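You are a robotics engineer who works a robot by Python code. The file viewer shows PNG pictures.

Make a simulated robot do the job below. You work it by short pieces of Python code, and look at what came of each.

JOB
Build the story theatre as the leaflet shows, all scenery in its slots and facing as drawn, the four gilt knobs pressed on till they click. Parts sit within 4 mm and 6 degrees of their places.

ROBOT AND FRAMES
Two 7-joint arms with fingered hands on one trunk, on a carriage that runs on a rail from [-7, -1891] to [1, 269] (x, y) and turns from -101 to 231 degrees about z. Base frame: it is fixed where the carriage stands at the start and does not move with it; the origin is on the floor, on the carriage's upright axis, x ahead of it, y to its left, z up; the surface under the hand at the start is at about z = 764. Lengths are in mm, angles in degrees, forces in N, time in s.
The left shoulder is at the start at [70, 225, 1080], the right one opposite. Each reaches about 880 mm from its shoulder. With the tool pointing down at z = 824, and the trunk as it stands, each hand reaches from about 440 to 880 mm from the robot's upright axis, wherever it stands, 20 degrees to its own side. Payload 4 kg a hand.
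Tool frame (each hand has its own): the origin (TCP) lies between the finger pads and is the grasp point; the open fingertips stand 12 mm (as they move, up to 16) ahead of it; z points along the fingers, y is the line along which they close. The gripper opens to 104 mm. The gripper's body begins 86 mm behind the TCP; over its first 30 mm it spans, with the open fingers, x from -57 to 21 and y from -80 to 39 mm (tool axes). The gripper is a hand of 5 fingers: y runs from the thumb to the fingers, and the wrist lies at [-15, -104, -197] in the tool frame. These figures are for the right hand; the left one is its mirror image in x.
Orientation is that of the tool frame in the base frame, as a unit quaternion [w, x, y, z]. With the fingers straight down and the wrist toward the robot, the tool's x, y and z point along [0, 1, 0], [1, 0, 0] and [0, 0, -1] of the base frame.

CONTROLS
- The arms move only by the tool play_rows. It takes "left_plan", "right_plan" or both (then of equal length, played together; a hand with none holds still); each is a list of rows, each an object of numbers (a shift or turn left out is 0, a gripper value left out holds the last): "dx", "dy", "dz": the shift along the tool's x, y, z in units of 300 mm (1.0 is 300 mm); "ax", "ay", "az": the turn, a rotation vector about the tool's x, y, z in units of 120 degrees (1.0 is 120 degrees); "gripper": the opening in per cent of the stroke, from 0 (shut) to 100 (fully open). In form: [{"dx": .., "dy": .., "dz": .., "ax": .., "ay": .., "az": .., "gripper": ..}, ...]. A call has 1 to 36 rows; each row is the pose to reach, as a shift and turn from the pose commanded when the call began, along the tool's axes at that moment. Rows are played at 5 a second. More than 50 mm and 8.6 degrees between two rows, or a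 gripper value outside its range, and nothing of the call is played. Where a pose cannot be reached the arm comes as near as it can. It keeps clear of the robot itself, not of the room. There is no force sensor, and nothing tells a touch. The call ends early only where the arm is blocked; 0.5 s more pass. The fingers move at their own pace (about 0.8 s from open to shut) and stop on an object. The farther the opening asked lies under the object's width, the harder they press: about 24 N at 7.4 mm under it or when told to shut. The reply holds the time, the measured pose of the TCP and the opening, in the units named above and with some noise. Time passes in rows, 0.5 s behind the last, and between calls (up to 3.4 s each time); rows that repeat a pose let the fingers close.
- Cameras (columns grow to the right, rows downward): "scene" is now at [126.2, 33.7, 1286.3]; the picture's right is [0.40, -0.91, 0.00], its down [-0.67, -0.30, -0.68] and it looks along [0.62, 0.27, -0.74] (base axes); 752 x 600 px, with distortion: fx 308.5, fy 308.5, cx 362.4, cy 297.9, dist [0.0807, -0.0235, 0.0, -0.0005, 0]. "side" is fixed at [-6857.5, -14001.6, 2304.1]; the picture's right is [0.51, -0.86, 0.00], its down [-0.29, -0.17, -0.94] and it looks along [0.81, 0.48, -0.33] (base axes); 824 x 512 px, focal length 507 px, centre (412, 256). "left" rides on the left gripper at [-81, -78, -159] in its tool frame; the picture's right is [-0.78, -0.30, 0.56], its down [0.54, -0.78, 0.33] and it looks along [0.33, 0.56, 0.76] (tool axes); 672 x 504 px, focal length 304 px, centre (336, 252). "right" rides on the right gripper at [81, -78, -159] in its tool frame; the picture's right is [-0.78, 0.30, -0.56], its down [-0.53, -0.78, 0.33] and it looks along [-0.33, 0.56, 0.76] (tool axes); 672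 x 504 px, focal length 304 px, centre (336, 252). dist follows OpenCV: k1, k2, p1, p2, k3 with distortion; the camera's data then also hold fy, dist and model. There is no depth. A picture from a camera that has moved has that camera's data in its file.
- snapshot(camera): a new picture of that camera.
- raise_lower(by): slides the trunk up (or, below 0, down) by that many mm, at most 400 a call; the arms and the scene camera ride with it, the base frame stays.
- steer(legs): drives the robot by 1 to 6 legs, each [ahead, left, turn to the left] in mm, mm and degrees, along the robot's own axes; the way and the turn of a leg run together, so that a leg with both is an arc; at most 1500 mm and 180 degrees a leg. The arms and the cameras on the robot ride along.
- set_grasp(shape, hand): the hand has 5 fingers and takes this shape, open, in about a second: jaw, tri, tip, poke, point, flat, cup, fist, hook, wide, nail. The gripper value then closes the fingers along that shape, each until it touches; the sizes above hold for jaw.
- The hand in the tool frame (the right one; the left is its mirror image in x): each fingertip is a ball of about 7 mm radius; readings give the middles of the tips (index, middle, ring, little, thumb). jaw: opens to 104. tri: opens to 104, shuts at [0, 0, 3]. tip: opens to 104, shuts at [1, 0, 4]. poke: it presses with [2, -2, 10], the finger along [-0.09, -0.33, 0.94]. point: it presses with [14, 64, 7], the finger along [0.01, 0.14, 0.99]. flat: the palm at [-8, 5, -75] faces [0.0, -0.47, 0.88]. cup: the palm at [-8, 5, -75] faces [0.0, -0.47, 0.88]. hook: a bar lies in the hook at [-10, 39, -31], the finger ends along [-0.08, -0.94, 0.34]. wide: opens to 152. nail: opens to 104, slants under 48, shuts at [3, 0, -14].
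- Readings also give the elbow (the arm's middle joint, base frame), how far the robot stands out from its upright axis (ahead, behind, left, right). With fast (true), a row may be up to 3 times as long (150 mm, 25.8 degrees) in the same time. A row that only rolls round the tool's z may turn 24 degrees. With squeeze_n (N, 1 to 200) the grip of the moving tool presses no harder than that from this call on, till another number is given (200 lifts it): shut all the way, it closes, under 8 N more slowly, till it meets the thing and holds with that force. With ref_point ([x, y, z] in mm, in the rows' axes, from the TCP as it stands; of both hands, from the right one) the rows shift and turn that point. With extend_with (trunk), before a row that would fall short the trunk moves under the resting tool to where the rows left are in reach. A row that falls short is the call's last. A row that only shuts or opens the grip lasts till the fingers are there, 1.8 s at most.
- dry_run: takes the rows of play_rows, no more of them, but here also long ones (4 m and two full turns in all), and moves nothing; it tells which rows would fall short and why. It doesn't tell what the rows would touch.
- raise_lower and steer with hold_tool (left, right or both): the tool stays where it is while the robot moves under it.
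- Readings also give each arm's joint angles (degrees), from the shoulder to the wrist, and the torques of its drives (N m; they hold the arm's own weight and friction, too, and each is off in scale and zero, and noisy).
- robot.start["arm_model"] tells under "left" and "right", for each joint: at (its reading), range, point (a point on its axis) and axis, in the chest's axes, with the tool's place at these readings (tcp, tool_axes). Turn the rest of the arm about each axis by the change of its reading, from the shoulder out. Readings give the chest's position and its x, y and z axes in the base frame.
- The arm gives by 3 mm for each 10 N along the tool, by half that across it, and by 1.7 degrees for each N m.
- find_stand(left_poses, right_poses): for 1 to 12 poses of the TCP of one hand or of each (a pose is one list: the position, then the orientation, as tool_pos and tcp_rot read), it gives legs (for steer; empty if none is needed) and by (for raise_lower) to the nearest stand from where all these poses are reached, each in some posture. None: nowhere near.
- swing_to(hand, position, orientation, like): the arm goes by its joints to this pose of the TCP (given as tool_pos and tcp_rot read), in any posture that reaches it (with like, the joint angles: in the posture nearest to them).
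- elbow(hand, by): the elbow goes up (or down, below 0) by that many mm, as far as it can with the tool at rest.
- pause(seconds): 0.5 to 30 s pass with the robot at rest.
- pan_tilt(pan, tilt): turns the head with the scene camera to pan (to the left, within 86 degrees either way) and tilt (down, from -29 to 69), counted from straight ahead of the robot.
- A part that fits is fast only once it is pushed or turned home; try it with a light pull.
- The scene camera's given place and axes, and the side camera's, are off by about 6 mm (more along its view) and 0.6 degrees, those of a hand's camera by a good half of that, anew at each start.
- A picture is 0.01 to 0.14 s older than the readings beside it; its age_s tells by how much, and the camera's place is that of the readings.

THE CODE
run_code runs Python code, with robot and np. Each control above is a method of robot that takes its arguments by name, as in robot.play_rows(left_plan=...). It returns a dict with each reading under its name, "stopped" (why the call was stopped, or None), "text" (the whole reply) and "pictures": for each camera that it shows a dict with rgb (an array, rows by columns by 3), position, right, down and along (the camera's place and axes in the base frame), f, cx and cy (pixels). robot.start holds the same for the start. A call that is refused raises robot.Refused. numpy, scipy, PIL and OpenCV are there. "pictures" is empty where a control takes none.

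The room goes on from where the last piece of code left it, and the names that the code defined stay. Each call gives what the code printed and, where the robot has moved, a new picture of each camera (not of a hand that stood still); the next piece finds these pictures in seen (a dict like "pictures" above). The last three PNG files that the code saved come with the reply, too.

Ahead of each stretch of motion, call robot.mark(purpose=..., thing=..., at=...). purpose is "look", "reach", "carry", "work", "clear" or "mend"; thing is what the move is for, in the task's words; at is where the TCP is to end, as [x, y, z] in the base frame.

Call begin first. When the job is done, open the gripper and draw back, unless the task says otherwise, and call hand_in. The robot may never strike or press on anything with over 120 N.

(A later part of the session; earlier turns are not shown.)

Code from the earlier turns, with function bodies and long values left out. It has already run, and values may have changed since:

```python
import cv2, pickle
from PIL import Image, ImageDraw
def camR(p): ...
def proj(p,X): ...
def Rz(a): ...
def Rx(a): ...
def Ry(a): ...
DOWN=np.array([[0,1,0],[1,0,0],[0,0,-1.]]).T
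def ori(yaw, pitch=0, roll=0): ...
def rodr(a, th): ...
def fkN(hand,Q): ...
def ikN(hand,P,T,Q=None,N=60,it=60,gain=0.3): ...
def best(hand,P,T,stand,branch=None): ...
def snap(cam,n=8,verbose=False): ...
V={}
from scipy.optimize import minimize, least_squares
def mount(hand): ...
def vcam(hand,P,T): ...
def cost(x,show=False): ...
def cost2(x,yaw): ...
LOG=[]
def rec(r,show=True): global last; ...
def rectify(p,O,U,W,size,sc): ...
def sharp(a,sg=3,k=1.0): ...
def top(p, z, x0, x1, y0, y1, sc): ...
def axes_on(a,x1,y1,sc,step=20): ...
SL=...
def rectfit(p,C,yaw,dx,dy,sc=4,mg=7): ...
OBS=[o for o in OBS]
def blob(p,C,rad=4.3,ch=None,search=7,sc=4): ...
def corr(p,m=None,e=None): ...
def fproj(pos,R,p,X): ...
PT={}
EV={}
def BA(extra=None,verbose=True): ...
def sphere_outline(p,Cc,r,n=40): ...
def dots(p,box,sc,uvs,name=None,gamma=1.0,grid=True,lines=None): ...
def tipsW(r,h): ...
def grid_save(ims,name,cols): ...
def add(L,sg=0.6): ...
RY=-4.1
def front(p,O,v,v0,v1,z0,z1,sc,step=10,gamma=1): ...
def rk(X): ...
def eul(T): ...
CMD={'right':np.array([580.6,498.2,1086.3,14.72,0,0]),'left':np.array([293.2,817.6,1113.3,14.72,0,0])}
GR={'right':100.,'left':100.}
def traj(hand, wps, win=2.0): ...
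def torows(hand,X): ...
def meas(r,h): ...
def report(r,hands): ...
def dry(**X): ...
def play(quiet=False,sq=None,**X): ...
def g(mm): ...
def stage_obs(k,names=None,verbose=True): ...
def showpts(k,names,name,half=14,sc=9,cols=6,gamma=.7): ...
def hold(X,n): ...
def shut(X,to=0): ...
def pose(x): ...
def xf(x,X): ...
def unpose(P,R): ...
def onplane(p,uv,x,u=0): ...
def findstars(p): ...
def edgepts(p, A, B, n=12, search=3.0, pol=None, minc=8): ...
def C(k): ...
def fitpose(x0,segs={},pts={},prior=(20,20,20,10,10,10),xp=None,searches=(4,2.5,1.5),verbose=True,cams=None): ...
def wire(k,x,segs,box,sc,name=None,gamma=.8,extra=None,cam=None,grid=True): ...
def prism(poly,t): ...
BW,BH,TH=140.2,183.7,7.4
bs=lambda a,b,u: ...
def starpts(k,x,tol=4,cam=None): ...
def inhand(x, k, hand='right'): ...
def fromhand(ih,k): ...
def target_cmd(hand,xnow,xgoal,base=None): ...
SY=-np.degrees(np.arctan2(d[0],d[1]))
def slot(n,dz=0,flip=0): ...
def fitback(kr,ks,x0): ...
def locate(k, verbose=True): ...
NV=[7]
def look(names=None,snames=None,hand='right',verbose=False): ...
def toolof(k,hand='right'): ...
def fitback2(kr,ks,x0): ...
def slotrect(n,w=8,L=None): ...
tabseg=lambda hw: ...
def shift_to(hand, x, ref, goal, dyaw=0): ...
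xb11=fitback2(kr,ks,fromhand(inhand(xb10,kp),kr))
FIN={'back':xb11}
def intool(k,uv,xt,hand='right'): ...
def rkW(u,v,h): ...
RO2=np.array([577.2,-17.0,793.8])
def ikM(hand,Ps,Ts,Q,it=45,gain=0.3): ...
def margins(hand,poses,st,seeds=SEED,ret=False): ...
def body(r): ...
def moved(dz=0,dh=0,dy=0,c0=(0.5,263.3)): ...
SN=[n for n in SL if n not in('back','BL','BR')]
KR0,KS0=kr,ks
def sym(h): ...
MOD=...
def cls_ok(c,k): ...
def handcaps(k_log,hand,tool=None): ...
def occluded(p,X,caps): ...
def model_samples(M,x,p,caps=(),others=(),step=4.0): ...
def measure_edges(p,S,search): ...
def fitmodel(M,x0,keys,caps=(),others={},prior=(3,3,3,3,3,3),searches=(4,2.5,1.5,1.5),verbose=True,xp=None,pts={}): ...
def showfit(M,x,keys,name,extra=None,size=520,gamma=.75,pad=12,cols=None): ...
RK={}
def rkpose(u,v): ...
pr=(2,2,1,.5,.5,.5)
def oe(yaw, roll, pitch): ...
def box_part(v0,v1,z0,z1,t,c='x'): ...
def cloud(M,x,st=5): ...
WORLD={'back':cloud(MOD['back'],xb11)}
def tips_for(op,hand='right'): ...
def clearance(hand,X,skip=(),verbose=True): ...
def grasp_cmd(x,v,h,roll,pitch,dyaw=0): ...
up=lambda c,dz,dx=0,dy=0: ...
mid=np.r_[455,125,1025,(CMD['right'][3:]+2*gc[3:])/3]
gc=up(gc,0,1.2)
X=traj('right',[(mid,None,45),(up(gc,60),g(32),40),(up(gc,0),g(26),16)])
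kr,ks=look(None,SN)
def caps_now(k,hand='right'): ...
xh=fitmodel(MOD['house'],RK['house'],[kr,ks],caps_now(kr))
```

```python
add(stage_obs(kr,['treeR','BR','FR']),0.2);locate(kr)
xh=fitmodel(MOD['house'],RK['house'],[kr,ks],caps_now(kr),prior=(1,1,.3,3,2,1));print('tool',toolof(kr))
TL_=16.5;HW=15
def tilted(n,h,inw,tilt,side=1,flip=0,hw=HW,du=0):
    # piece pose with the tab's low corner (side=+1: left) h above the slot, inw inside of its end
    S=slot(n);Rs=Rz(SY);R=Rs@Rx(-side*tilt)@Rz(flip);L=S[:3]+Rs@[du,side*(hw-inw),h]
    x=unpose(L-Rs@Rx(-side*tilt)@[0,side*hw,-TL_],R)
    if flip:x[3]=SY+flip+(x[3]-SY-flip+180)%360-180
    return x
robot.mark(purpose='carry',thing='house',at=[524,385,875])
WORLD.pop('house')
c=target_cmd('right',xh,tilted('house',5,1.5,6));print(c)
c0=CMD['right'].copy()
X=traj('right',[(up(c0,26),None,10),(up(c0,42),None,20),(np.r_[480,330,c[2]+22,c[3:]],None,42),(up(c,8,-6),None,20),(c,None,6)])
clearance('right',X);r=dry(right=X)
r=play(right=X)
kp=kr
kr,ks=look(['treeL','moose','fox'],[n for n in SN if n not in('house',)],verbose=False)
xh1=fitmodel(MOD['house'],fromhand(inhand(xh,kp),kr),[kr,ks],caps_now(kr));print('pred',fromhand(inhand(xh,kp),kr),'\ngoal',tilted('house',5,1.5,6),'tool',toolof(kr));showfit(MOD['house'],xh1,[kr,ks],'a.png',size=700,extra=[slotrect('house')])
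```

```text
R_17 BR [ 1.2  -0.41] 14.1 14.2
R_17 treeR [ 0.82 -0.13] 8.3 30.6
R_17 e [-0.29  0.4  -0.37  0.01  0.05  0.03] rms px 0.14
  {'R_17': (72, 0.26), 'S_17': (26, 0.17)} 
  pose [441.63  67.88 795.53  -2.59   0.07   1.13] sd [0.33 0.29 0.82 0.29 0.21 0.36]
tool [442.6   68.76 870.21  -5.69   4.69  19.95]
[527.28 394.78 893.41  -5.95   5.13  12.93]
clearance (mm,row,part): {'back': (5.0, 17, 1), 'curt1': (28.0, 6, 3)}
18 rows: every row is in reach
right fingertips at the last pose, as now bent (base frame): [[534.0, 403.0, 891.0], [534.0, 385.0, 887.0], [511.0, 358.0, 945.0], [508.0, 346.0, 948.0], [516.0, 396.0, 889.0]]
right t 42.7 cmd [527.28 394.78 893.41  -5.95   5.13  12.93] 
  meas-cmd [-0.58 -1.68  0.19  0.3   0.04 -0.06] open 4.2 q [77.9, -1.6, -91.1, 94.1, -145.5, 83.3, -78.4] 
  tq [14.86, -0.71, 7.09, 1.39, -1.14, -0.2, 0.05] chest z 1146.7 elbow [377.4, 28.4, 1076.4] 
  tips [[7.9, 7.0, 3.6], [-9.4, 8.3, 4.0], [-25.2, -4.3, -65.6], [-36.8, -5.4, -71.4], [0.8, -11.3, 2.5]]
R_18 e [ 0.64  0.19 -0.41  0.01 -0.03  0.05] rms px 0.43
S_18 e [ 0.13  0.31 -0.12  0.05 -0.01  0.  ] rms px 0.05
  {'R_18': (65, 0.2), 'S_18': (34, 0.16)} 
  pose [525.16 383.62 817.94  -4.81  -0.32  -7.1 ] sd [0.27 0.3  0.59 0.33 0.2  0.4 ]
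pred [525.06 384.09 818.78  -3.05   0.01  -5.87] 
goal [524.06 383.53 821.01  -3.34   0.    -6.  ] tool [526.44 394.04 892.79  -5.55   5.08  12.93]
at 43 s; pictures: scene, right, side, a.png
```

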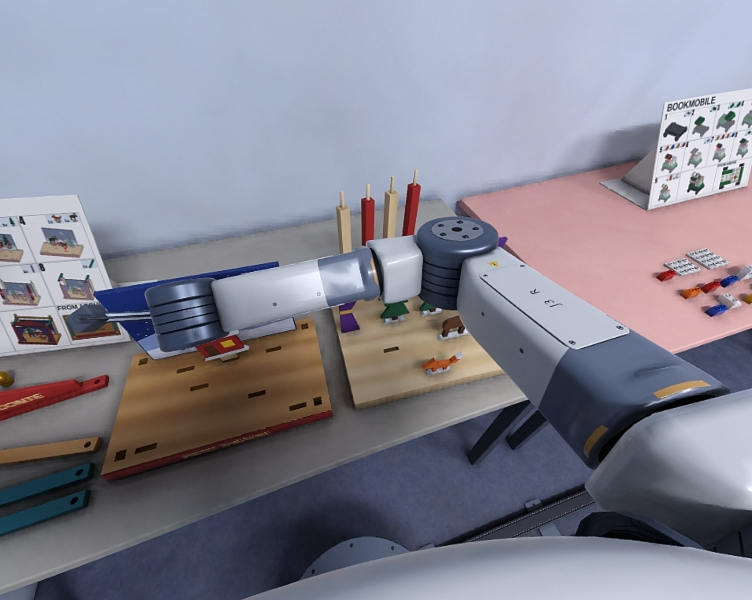

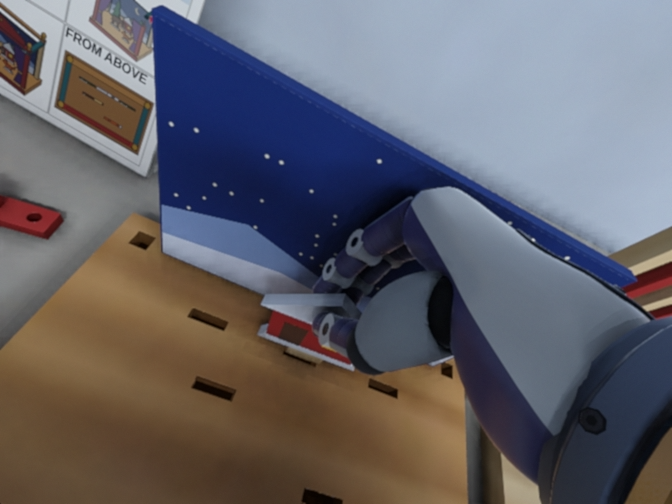

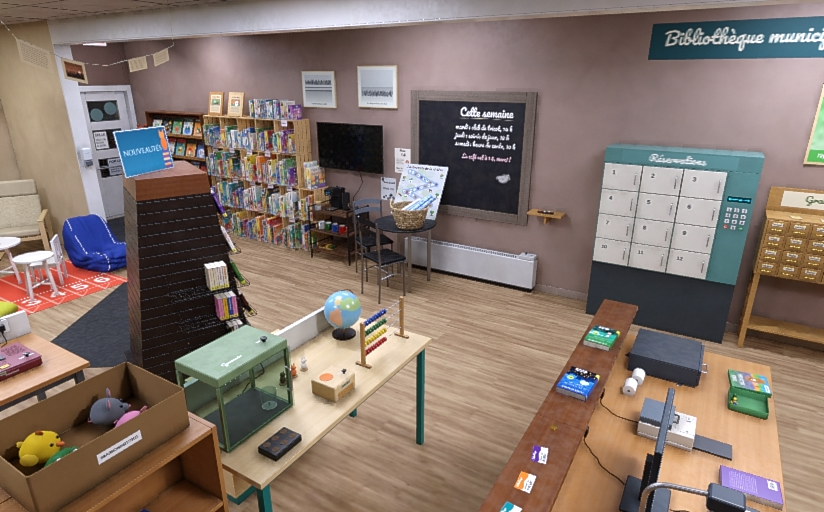

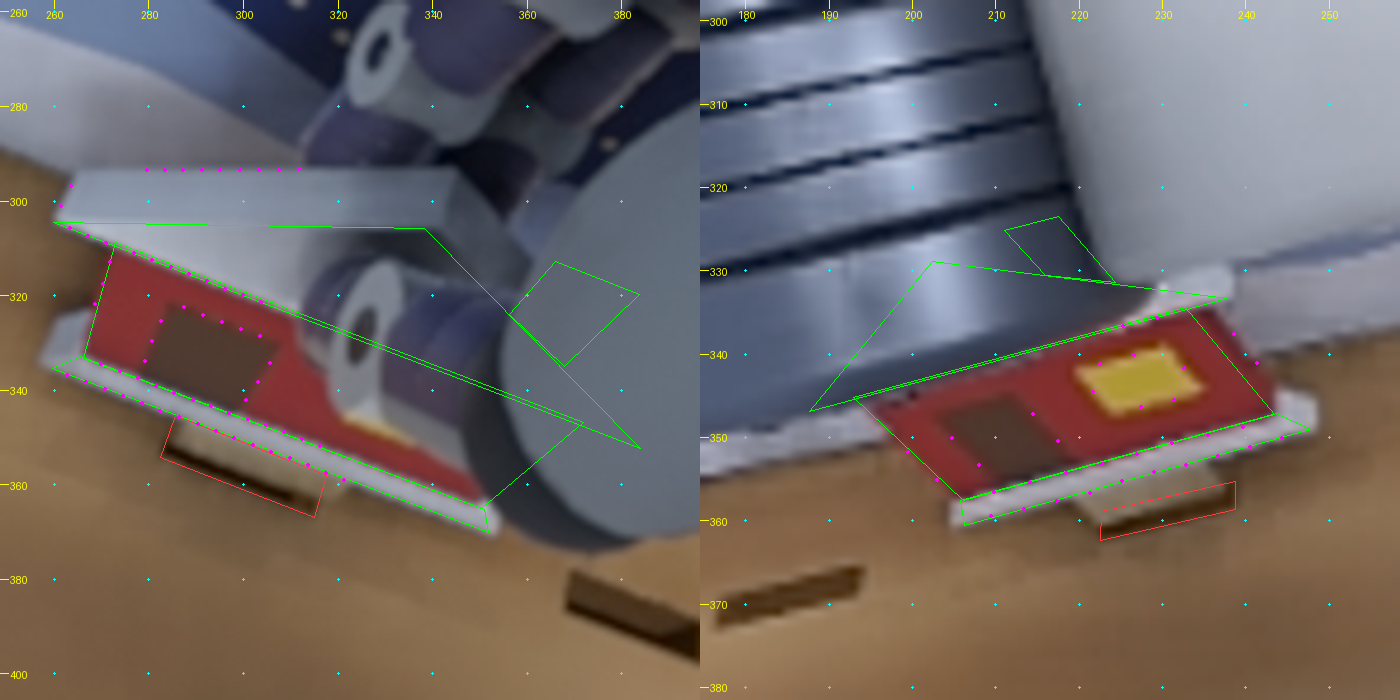

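```python
OBS[:]=[o for o in OBS if not(o[0]==kr and o[1]=='st_fox')]
add(stage_obs(kr,['treeL','moose','treeR','BL']),0.2);locate(kr)
xh1=fitmodel(MOD['house'],xh1,[kr,ks],caps_now(kr))
def insert_rows(hand,x,n,tilt=6,side=1,flip=0,hw=HW,deep=9,inw=1.5):
    gs=[(1.5,inw,tilt),(1,inw,tilt),(-0.7,inw,tilt),(-2,inw,tilt),(-2.1,0.2,tilt),(-2.3,-1,tilt),(-4,-.8,tilt*.65),(-6,-.5,tilt*.3),(-deep,0,0)]
    return np.array([np.r_[target_cmd(hand,x,tilted(n,h,i,t,side,flip,hw)),GR[hand]] for h,i,t in gs])
robot.mark(purpose='work',thing='house',at=[526,385,872])
X=insert_rows('right',xh1,'house');print(X[[0,-1]])
r=play(right=X)
kp=kr
kr,ks=look(['treeL','moose','treeR'],[n for n in SN if n not in('house',)])
xh2=fitmodel(MOD['house'],fromhand(inhand(xh1,kp),kr),[kr,ks],caps_now(kr));print('goal',tilted('house',-9,0,0),'tool',toolof(kr));showfit(MOD['house'],xh2,[kr,ks],'a.png',size=700,extra=[slotrect('house')])
```

```text
R_18 BL [0.24 0.1 ] 14.2 14.3
R_18 treeL [ 0.5 -0. ] 8.1 30.8
R_18 treeR [0.58 0.22] 8.1 30.5
R_18 moose [-0.4  -0.02] 6.9 29.7
R_18 e [ 0.38  0.14 -0.24  0.01 -0.01 -0.  ] rms px 0.41
  {'R_18': (65, 0.22), 'S_18': (34, 0.13)} 
  pose [524.7  383.49 818.43  -4.8   -0.36  -7.13] sd [0.27 0.3  0.59 0.33 0.2  0.4 ]
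[[526.73 393.38 892.7   -4.58   4.75  14.06   0.  ]
 [526.25 385.17 881.35  -5.07   4.59  20.08   0.  ]]
right t 44.9 cmd [526.25 385.17 881.35  -5.07   4.59  20.08] 
  meas-cmd [ 0.45 -1.27 -0.35  0.21  0.16 -0.3 ] open 3.8 q [73.8, 4.0, -90.5, 98.4, -150.0, 76.9, -76.2] 
  tq [15.82, -0.57, 7.3, 1.47, -1.13, -0.28, 0.03] chest z 1149.3 elbow [370.7, -5.8, 1055.2] 
  tips [[7.9, 7.0, 3.6], [-8.9, 7.2, 2.9], [-25.2, -4.3, -65.6], [-36.8, -5.4, -71.4], [0.8, -11.3, 2.5]]
R_19 e [ 0.22  0.85 -0.4   0.07  0.   -0.  ] rms px 0.46
S_19 e [ 0.07  0.24 -0.02  0.05 -0.    0.01] rms px 0.06
  {'R_19': (72, 0.19), 'S_19': (21, 0.12)} 
  pose [523.67 383.19 807.22  -3.98  -0.17  -0.18] sd [0.34 0.29 0.8  0.36 0.18 0.4 ]
goal [524.04 383.22 805.53  -3.34   0.     0.  ] tool [525.44 384.69 880.94  -4.92   4.71  19.84]
at 45 s; pictures: scene, right, side, a.png
```

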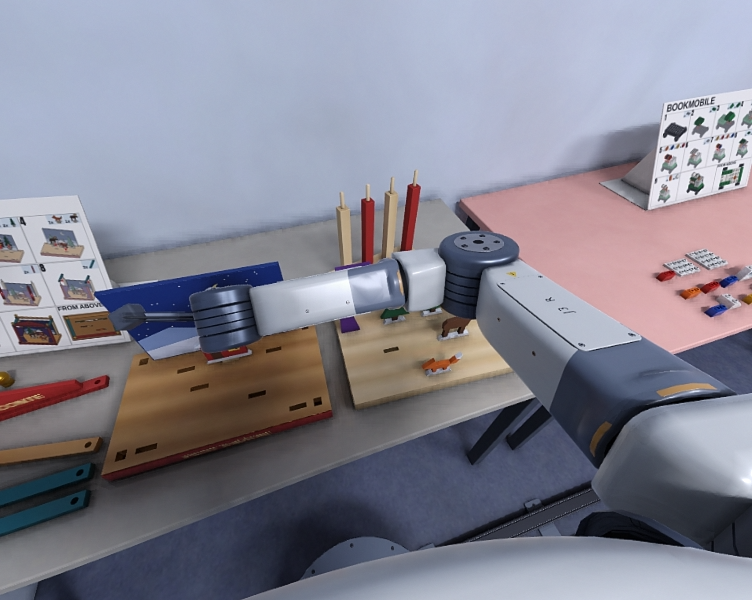

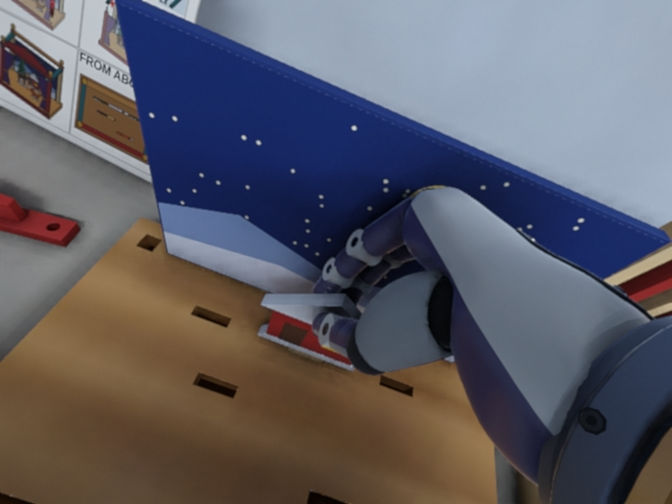

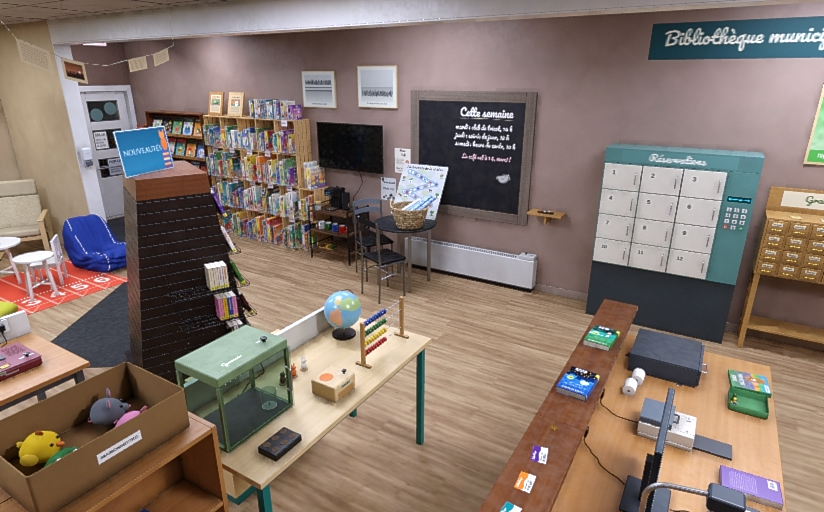

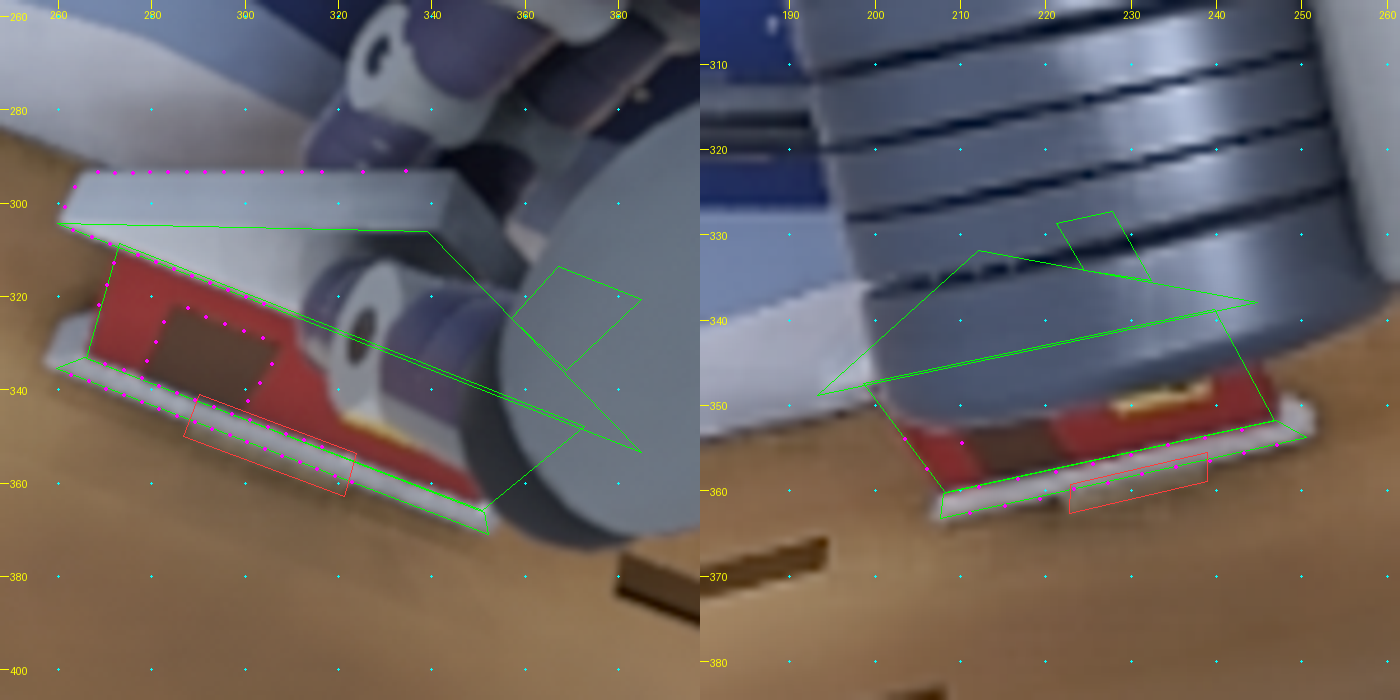

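```python
def home(hand,d): return play(**{hand:traj(hand,[(up(CMD[hand],-d),None,4)],win=1.2)})
r=home('right',10.5)
kp=kr
kr,ks=look(['treeL','moose','treeR'],[n for n in SN if n not in('house',)])
xh3=fitmodel(MOD['house'],slot('house'),[kr,ks],caps_now(kr));print('goal',slot('house'),'tool',toolof(kr))
WORLD['house']=cloud(MOD['house'],slot('house'))
# next: the right-hand tree
g2=up(grasp_cmd(np.r_[RK['tree2'][:3],RY,0,0],0,111,-12,5),0,1.2)
c0=up(CMD['right'],2)
W1=[(up(c0,0),g(17),10),(up(c0,14,-1),g(17),10),(up(c0,50,-14),None,22),(np.r_[455,250,1000,oe(-4,10,5)],g(26),46),(np.r_[470,60,1025,g2[3:]],None,46),(up(g2,85,-4),None,40),(up(g2,40),None,25),(g2,g(24),14)]
X=traj('right',W1,win=1.6);res=clearance('right',X);r=dry(right=X)
```

```text
right t 45.9 cmd [526.25 385.17 870.85  -5.07   4.59  20.08] 
  meas-cmd [-0.55 -0.47  2.05  0.19  0.24 -0.21] open 4.1 q [73.1, 4.0, -91.2, 98.0, -151.0, 76.2, -75.7] 
  tq [13.19, -0.36, 4.49, 1.21, -0.35, 0.04, 0.0] chest z 1149.4 elbow [370.4, -5.8, 1047.0] 
  tips [[7.9, 7.0, 3.6], [-8.9, 7.2, 2.9], [-25.2, -4.3, -65.6], [-36.8, -5.4, -71.4], [0.8, -11.3, 2.5]]
R_20 e [ 0.15  0.19 -0.21  0.01  0.01 -0.01] rms px 0.47
S_20 e [ 0.07  0.26 -0.02  0.06 -0.01  0.01] rms px 0.08
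  {'R_20': (72, 0.15), 'S_20': (18, 0.13)} 
  pose [523.11 382.73 800.05  -4.    -0.27  -0.7 ] sd [0.35 0.31 0.84 0.38 0.18 0.42]
goal [524.04 383.22 798.03  -3.34   0.     0.  ] tool [524.97 384.91 872.97  -4.98   4.81  19.91]
clearance (mm,row,part): {'back': (-0.1, 1, 1), 'tree2': (5.5, 20, 4), 'house': (-4.7, 0, 4), 'curt2': (15.4, 18, 8)}
21 rows: every row is in reach
right fingertips at the last pose, as now bent (base frame): [[513.0, -51.0, 901.0], [512.0, -67.0, 905.0], [495.0, -67.0, 975.0], [493.0, -78.0, 983.0], [495.0, -57.0, 902.0]]
at 46 s; pictures: scene, right, side
```

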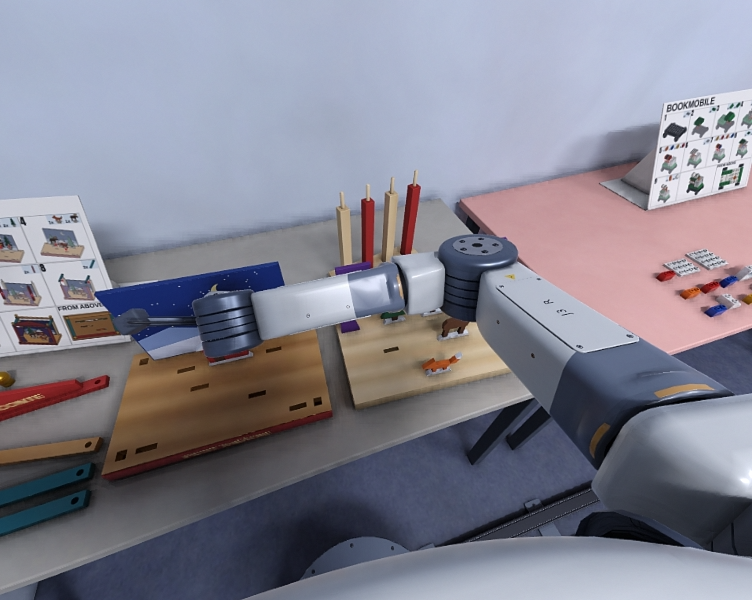

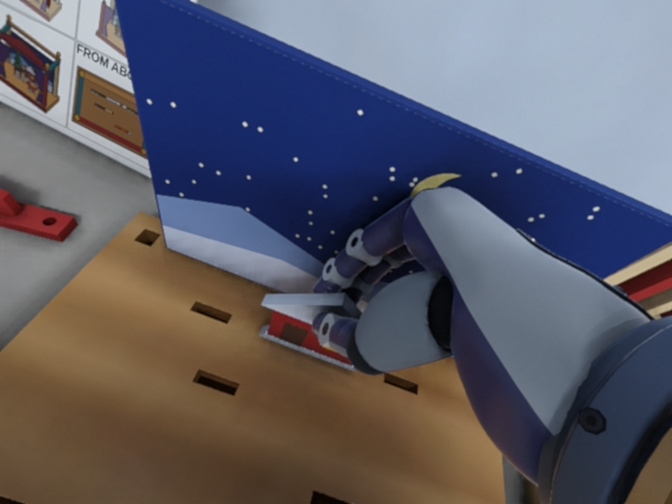

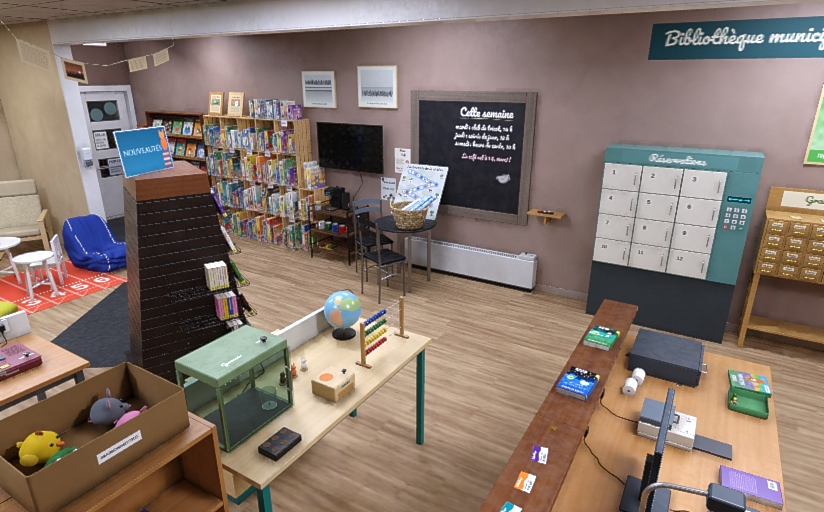

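```python
def release(hand,thing,op=15,rise=45,dx=-12):
    c0=up(CMD[hand],1.8);end=up(c0,rise,dx)
    robot.mark(purpose='clear',thing=thing,at=[float(a) for a in end[:3]])
    X=np.vstack([np.r_[up(c0,0,-.5),g(op)],traj(hand,[(up(c0,0,-1),g(op),100),(up(c0,min(26,rise*.6),-2.5),None,14),(end,None,20)],win=1.3)]);X[:,6]=g(op)
    return play(quiet=True,**{hand:X})
r=release('right','house')
robot.mark(purpose='reach',thing='tree',at=[float(a) for a in g2[:3]])
X=traj('right',[(np.r_[460,250,1000,oe(-4,10,5)],g(26),46),(np.r_[472,60,1025,g2[3:]],None,46),(up(g2,85,-4),None,40),(up(g2,40),None,25),(g2,g(24),14)])
res=clearance('right',X);assert min(v[0] for v in res.values())>3
r=play(right=shut(X),sq=8)
kr,ks=look(None,SN)
xt=fitmodel(MOD['tree'],RK['tree2'],[kr,ks],caps_now(kr),prior=(1,1,.3,3,2,1));print('was',RK['tree2'],'tool',toolof(kr));showfit(MOD['tree'],xt,[kr,ks],'a.png',size=600)
FIN['house']=fitmodel(MOD['house'],slot('house'),[ks]);print(slot('house'))
```

```text
clearance (mm,row,part): {'back': (14.7, 0, 1), 'tree2': (5.5, 17, 4), 'curt1': (29.9, 7, 0), 'house': (15.8, 0, 2), 'curt2': (15.4, 15, 8)}
right t 53.4 cmd [505.17 -56.34 905.52  -3.06   4.89 -12.04] 
  meas-cmd [ 1.63 -1.46  0.68 -0.09  0.08  0.07] open 2.8 q [78.9, 61.9, -88.0, 122.8, -141.2, 75.0, -118.3] 
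  tq [11.8, 1.48, 6.96, 0.72, -1.03, -0.24, 0.1] chest z 1149.9 elbow [187.6, -272.0, 1116.0] 
  tips [[8.8, 8.3, 3.7], [-8.7, 7.2, 3.6], [-25.0, -6.1, -60.3], [-35.9, -8.4, -66.1], [0.1, -12.2, 3.0]]
S_21 e [ 0.07  0.28 -0.05  0.06  0.02 -0.01] rms px 1.16
  {'R_21': (57, 0.19), 'S_21': (13, 0.74)} 
  pose [504.47 -52.8  794.39  -2.74   1.66   1.5 ] sd [0.15 0.21 0.29 0.23 0.14 0.14]
was [503.97 -56.34 794.52  -4.72   0.28   0.47] tool [507.17 -56.41 905.7   -3.1    4.95 -12.02]
  {'S_21': (46, 0.11)} 
  pose [522.5  382.23 799.83  -3.61   0.5   -0.45] sd [1.77 0.96 2.52 0.6  0.53 0.8 ]
[524.04 383.22 798.03  -3.34   0.     0.  ]
at 53 s; pictures: scene, right, side, a.png
```

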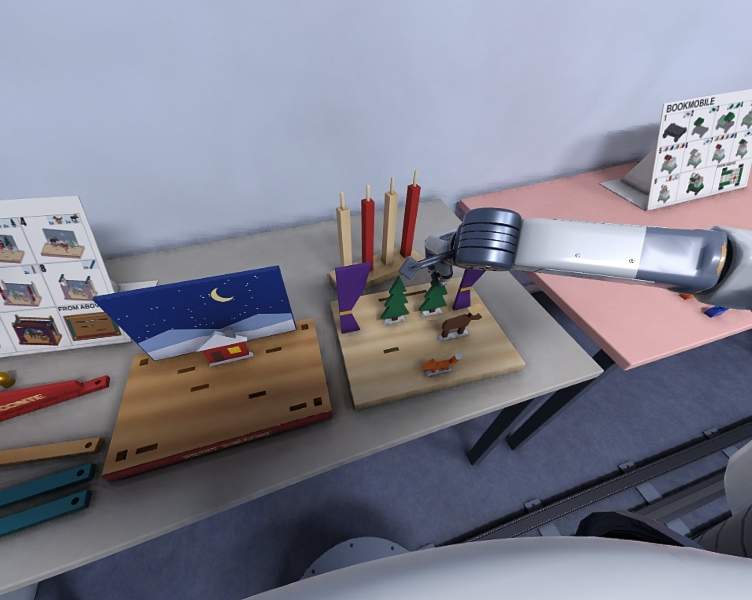

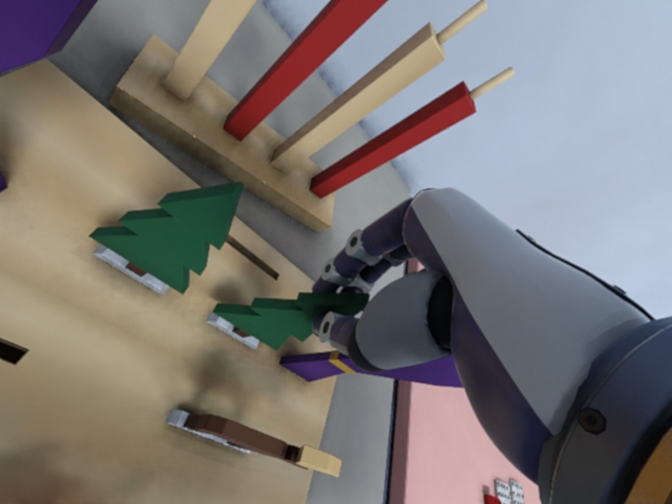

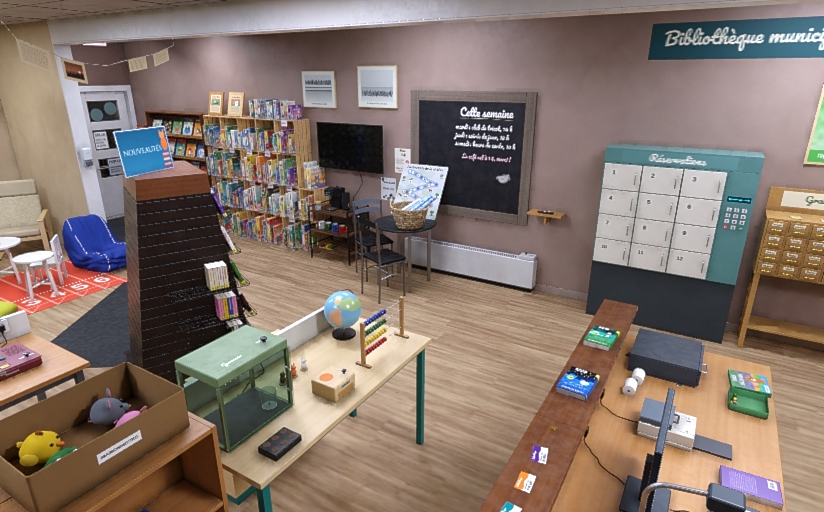

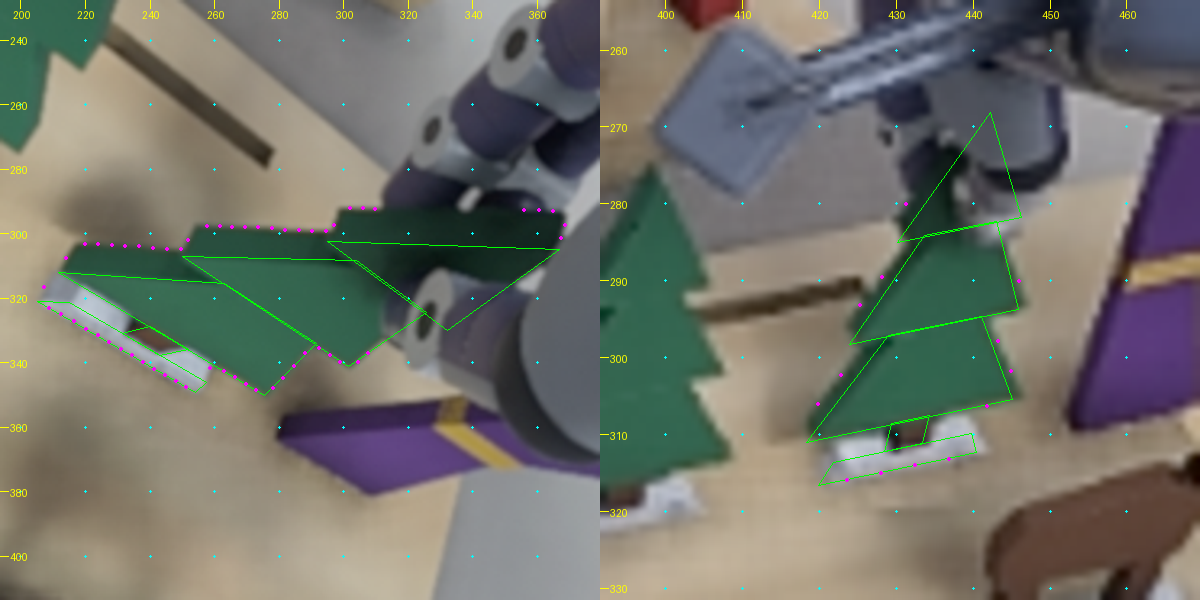

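```python
SN.remove('house');OBS[:]=[o for o in OBS if not(o[0]==ks and o[1]=='st_house')];locate(ks)
for n in('tree1','moose','curt2'):
    x=fitmodel(MOD[n.rstrip('12')],RK[n],[kr],caps_now(kr),prior=(4,4,.1,.2,.2,.2),verbose=False);print(n,x-RK[n])
x=fitmodel(MOD['tree'],RK['tree2'],[ks],prior=(4,4,.1,.2,.2,.2),verbose=False);print('tree2 in scene',x-RK['tree2'])
x=fitmodel(MOD['tree'],RK['tree1'],[ks],prior=(4,4,.1,.2,.2,.2),verbose=False);print('tree1 in scene',x-RK['tree1'])
showpts(kr,['c1BLf','c1BRf','t1Lf',('t1tip',xf(RK['tree1'],(-3.8,0,140))[0]),('c2BL',xf(RK['curt2'],(-3.8,20.8,0))[0]),'rkBL'],'a.png',cols=3,half=18)
```

```text
S_21 e [ 0.    0.29 -0.03  0.06  0.    0.  ] rms px 0.08
tree1 [-0.06  2.22  0.01  0.07  0.27 -0.05]
moose [ 0.55  1.04  0.01 -0.17 -0.08  0.01]
curt2 [ 0.4   2.33 -0.01  0.28  0.01  0.01]
tree2 in scene [ 0.59  0.69  0.    0.03  0.17 -0.19]
tree1 in scene [-0.03  0.02  0.    0.01  0.04 -0.01]
at 53 s; pictures: a.png
```

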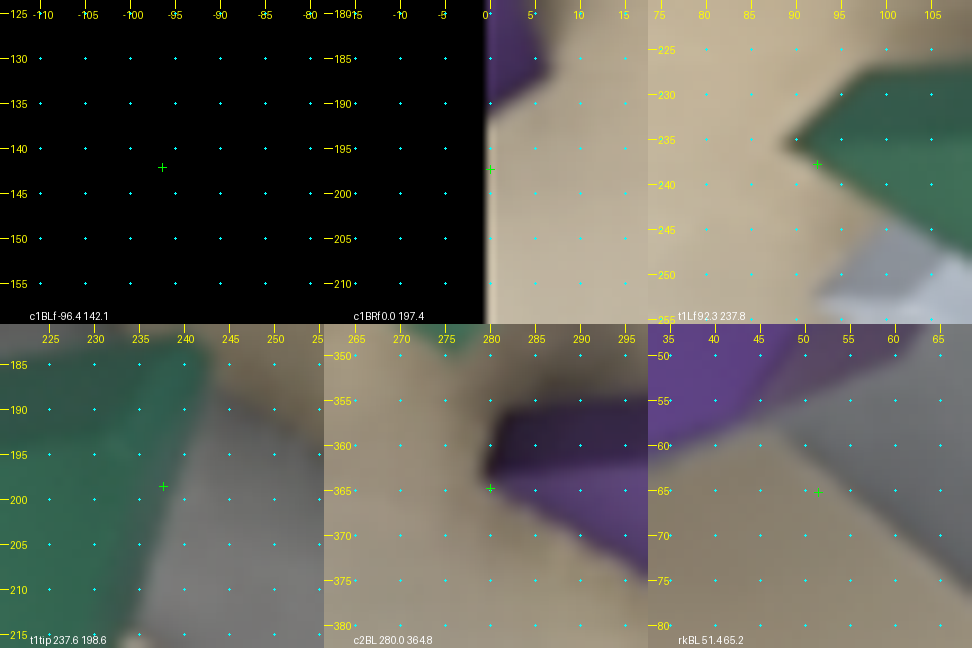

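```python
EV[kr]=np.array([-0.3,-2.1,0,0,0,0.])
xt=fitmodel(MOD['tree'],RK['tree2'],[kr,ks],caps_now(kr),prior=(1,1,.2,3,2,1));print('tool',toolof(kr))
def nearfit(p,n):
    a_,b_,dx,dy=SL[n];C0=PT['st_'+n].copy();u=Rz(SY)@[1,0,0];v=Rz(SY)@[0,1,0];sc=4;mg=6;C_=C0.copy()
    hx,hy=(3.88,15.05) if dx==8 else (6.85,6.85)
    for it in range(2):
        O=C_-u*(dx/2+mg)-v*(dy/2+mg);uv=proj(p,[O,O+u*(dx+2*mg),O+v*(dy+2*mg),O+u*(dx+2*mg)+v*(dy+2*mg)]);H,Wd=p['rgb'].shape[:2]
        if (C_-p['position'])@p['along']<20 or uv.min()<0 or uv[:,0].max()>Wd-1 or uv[:,1].max()>H-1:return None
        a=rectify(p,O,u,v,(dx+2*mg,dy+2*mg),sc).astype(float)[...,0];res=[]
        for ax,(d,e,h,w_) in enumerate(((dx,dy,hx,u),(dy,dx,hy,v))):
            b=a if ax==0 else a.T;near=np.sign((p['position']-C_)@w_)
            pr=b[int((mg+2)*sc):int((mg+e-2)*sc)].mean(0);g_=np.diff(pr);x=(np.arange(len(g_))+1)/sc;x0=mg+d/2+near*h
            w=np.maximum(near*g_,0)*(np.abs(x-x0)<3.2)
            if w.max()<1.2:return None
            w=np.maximum(w-0.4*w.max(),0);res.append((w*x).sum()/w.sum()-near*h)
        C_=O+u*res[0]+v*res[1]
    return C_
def locate(k,verbose=True):
    L=[o for o in OBS if o[0]==k and o[1] in PT];X=np.array([PT[o[1]] for o in L]);uv=np.array([o[2] for o in L]);sg=np.array([o[3] for o in L])
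    f=lambda e:np.r_[((proj(corr(V[k],e=e),X)-uv)/sg[:,None]).ravel(),e/np.array([.8,.8,.8,.08,.08,.08])]
    r=least_squares(f,np.zeros(6),loss='soft_l1',f_scale=1.5);EV[k]=r.x
    if verbose:print(k,'e',r.x,'n',len(L),'rms px',np.sqrt(((proj(C(k),X)-uv)**2).mean()).round(2))
FREE=['treeL','treeR','moose','fox','curtL','curtR','FL','FR','BL','BR']
def visible_slots(k,extra=(),margin=3):
    p=C(k);caps=[]
    for h in('right','left'):
        l=LOG[V[k]['log']];caps+=handcaps(l,h,meas(l,h))
    hs=[cv2.convexHull(proj(p,W_[::7]).astype(np.float32)) for W_ in list(WORLD.values())+list(extra) if ((W_-p['position'])@p['along']).min()>20];out=[]
    for n in FREE:
        dx,dy=SL[n][2:];R_=xf(slot(n),[(a*(dx/2+margin),b*(dy/2+margin),0) for a in(-1,1) for b in(-1,0,1)])
        if ((R_-p['position'])@p['along']).min()<20 or occluded(p,R_,caps).any():continue
        if any(cv2.pointPolygonTest(h,tuple(map(float,q)),False)>0 for h in hs for q in proj(p,R_)):continue
        out.append(n)
    return out
def autoloc(k,extra=(),skip=()):
    OBS[:]=[o for o in OBS if o[0]!=k];p=C(k);L=[]
    for n in visible_slots(k,extra):
        if n in skip:continue
        if k[0]=='S':
            r_=rectfit(p,PT['st_'+n],SY,*SL[n][2:]);c=None if r_ is None or abs(r_[1]-SL[n][2]-.6)>1.2 or abs(r_[2]-SL[n][3]-.6)>1.5 else r_[0]
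        else:c=nearfit(p,n)
        if c is not None and np.linalg.norm(c-PT['st_'+n])<4:L.append((k,'st_'+n,proj(p,c)[0]))
    if L:add(L,0.2);print([l[1][3:] for l in L],end=' ');locate(k)
def look(hand='right',piece=None,loc=True):
    NV[0]+=1;kr=hand[0].upper()+'_%d'%NV[0];ks='S_%d'%NV[0];V[kr]=snap(hand,6);V[ks]=snap('scene',6);V[kr]['cmd']=CMD[hand].copy();V[kr]['log']=V[ks]['log']=len(LOG)-1
    if loc:
        ex=[cloud(piece[0],fromhand(piece[1],kr))] if piece else []
        if piece:ex.append(ex[0]-[0,0,17])
        autoloc(kr,ex);autoloc(ks,ex)
    return kr,ks
robot.mark(purpose='carry',thing='tree',at=[520,301,912])
WORLD.pop('tree2')
c=target_cmd('right',xt,tilted('treeR',4,1.5,6,side=-1));print(c)
c0=CMD['right'].copy()
# out of the rack, forward of the curtain row, over the moose
W1=[(up(c0,26),None,10),(up(c0,70,-6),None,25),(np.r_[452,10,1010,c0[3:]],None,40),(np.r_[462,230,975,c[3:]],None,45),(up(c,16,-20,-4),None,30),(up(c,6,-3),None,15),(c,None,6)]
X=traj('right',W1)
def carried_clear(hand,M,x,X,skip=()):
    base=CMD[hand];P,R=pose(x);T0=ori(*base[3:]);loc=(np.vstack([cloud(M,x,8),xf(x,[(0,a,-TL_) for a in(-15,0,15)])])-base[:3])@T0;res={}
    from scipy.spatial import cKDTree
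    for n,W_ in WORLD.items():
        if n in skip:continue
        t=cKDTree(W_);d=[t.query(x_[:3]+loc@ori(*x_[3:6]).T)[0].min() for x_ in X];res[n]=(round(float(min(d)),1),int(np.argmin(d)))
    print('carried clearance',{n:v for n,v in res.items() if v[0]<30});return res
res=clearance('right',X);res2=carried_clear('right',MOD['tree'],xt,X);r=dry(right=X)
```

```text
{'R_21': (57, 0.18), 'S_21': (13, 0.08)} 
  pose [504.16 -54.79 794.53  -2.75   1.62   1.48] sd [0.13 0.19 0.19 0.23 0.13 0.13]
tool [506.87 -58.51 905.7   -3.1    4.95 -12.02]
[516.74 290.18 930.54  -4.17   6.46  -7.48]
clearance (mm,row,part): {'back': (10.0, 18, 1), 'curt2': (15.4, 2, 8)}
carried clearance {'tree1': (24.0, 0), 'curt2': (21.6, 3), 'house': (10.4, 16)}
19 rows: every row is in reach
right fingertips at the last pose, as now bent (base frame): [[525.0, 297.0, 926.0], [524.0, 279.0, 928.0], [501.0, 274.0, 992.0], [498.0, 264.0, 999.0], [505.0, 290.0, 926.0]]
at 53 s; pictures: scene, side
```

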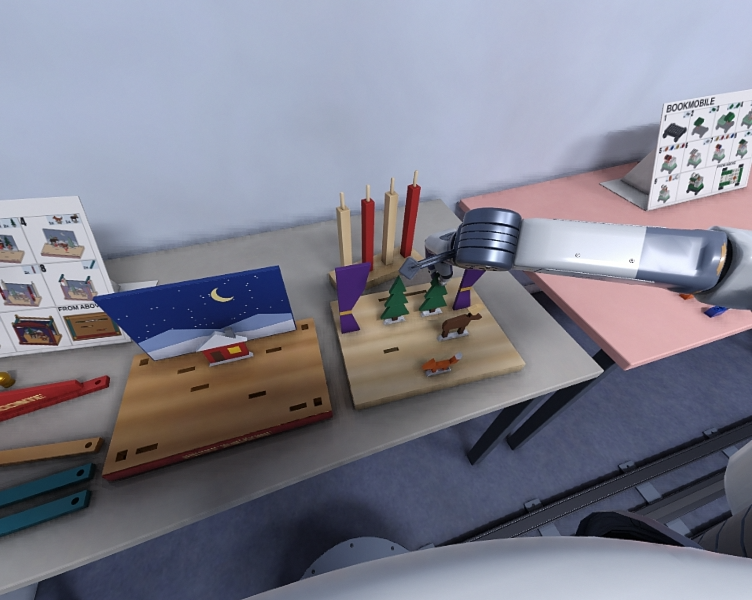

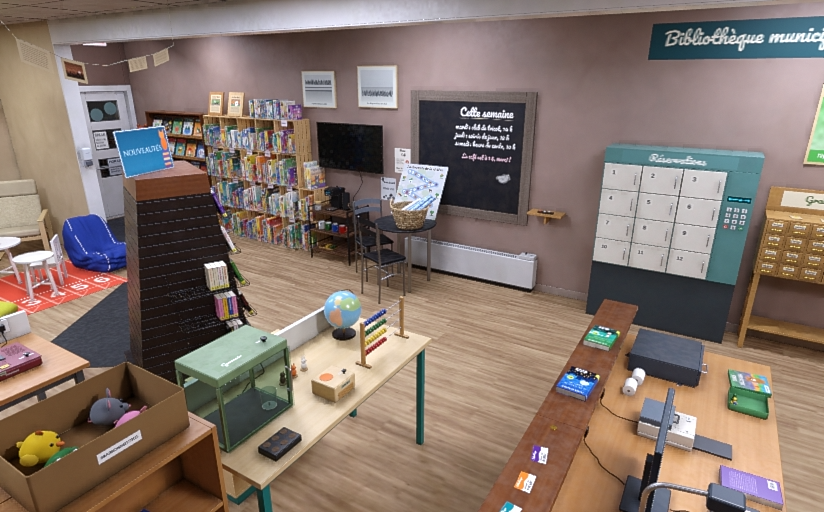

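```python
r=play(right=X)
ih=inhand(xt,kr)
kr,ks=look(piece=(MOD['tree'],ih))
def fitheld(M,ih,kr,ks,hand='right',prior=(3,3,.7,4,4,4),**kw):
    x0=fromhand(ih,kr);x0[3]=kw.pop('yaw0',x0[3]);x=fitmodel(M,x0,[kr,ks],caps_now(kr,hand),prior=prior,**kw);print('  pred',x0,'tool',toolof(kr,hand));return x
xt1=fitheld(MOD['tree'],ih,kr,ks,searches=(7,5,3,1.5,1.5));print('goal',tilted('treeR',4,1.5,6,side=-1));showfit(MOD['tree'],xt1,[kr,ks],'a.png',size=700,extra=[slotrect('treeR')])
```

```text
right t 57.6 cmd [516.74 290.18 930.54  -4.17   6.46  -7.48] 
  meas-cmd [-0.24 -0.88 -0.34  0.36 -0.2  -0.11] open 2.9 q [93.4, 4.1, -98.8, 102.8, -130.8, 93.3, -84.1] 
  tq [15.51, -0.26, 6.59, -0.5, -1.07, 0.14, 0.15] chest z 1147.5 elbow [383.5, -8.3, 1169.5] 
  tips [[9.4, 7.0, 3.4], [-8.7, 7.2, 3.6], [-24.9, -4.9, -64.7], [-37.8, -5.7, -69.9], [0.1, -12.2, 3.0]]
['fox'] R_22 e [ 1.01 -1.94  0.2  -0.05 -0.04  0.01] n 1 rms px 0.03
['treeL', 'moose', 'fox', 'curtL', 'curtR', 'FL', 'FR', 'BR'] S_22 e [ 0.14  0.49 -0.09  0.04 -0.   -0.  ] n 8 rms px 0.06
  {'R_22': (54, 0.21), 'S_22': (14, 0.27)} 
  pose [520.17 299.95 821.09  -1.42  -1.56   5.96] sd [0.18 0.2  0.36 0.24 0.13 0.17]
  pred [517.01 299.91 821.09  -2.95   0.22   5.9 ] tool [516.54 287.75 931.68  -3.81   6.3   -7.56]
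goal [519.38 300.29 820.03  -3.34   0.     6.  ]
at 58 s; pictures: scene, right, side, a.png
```

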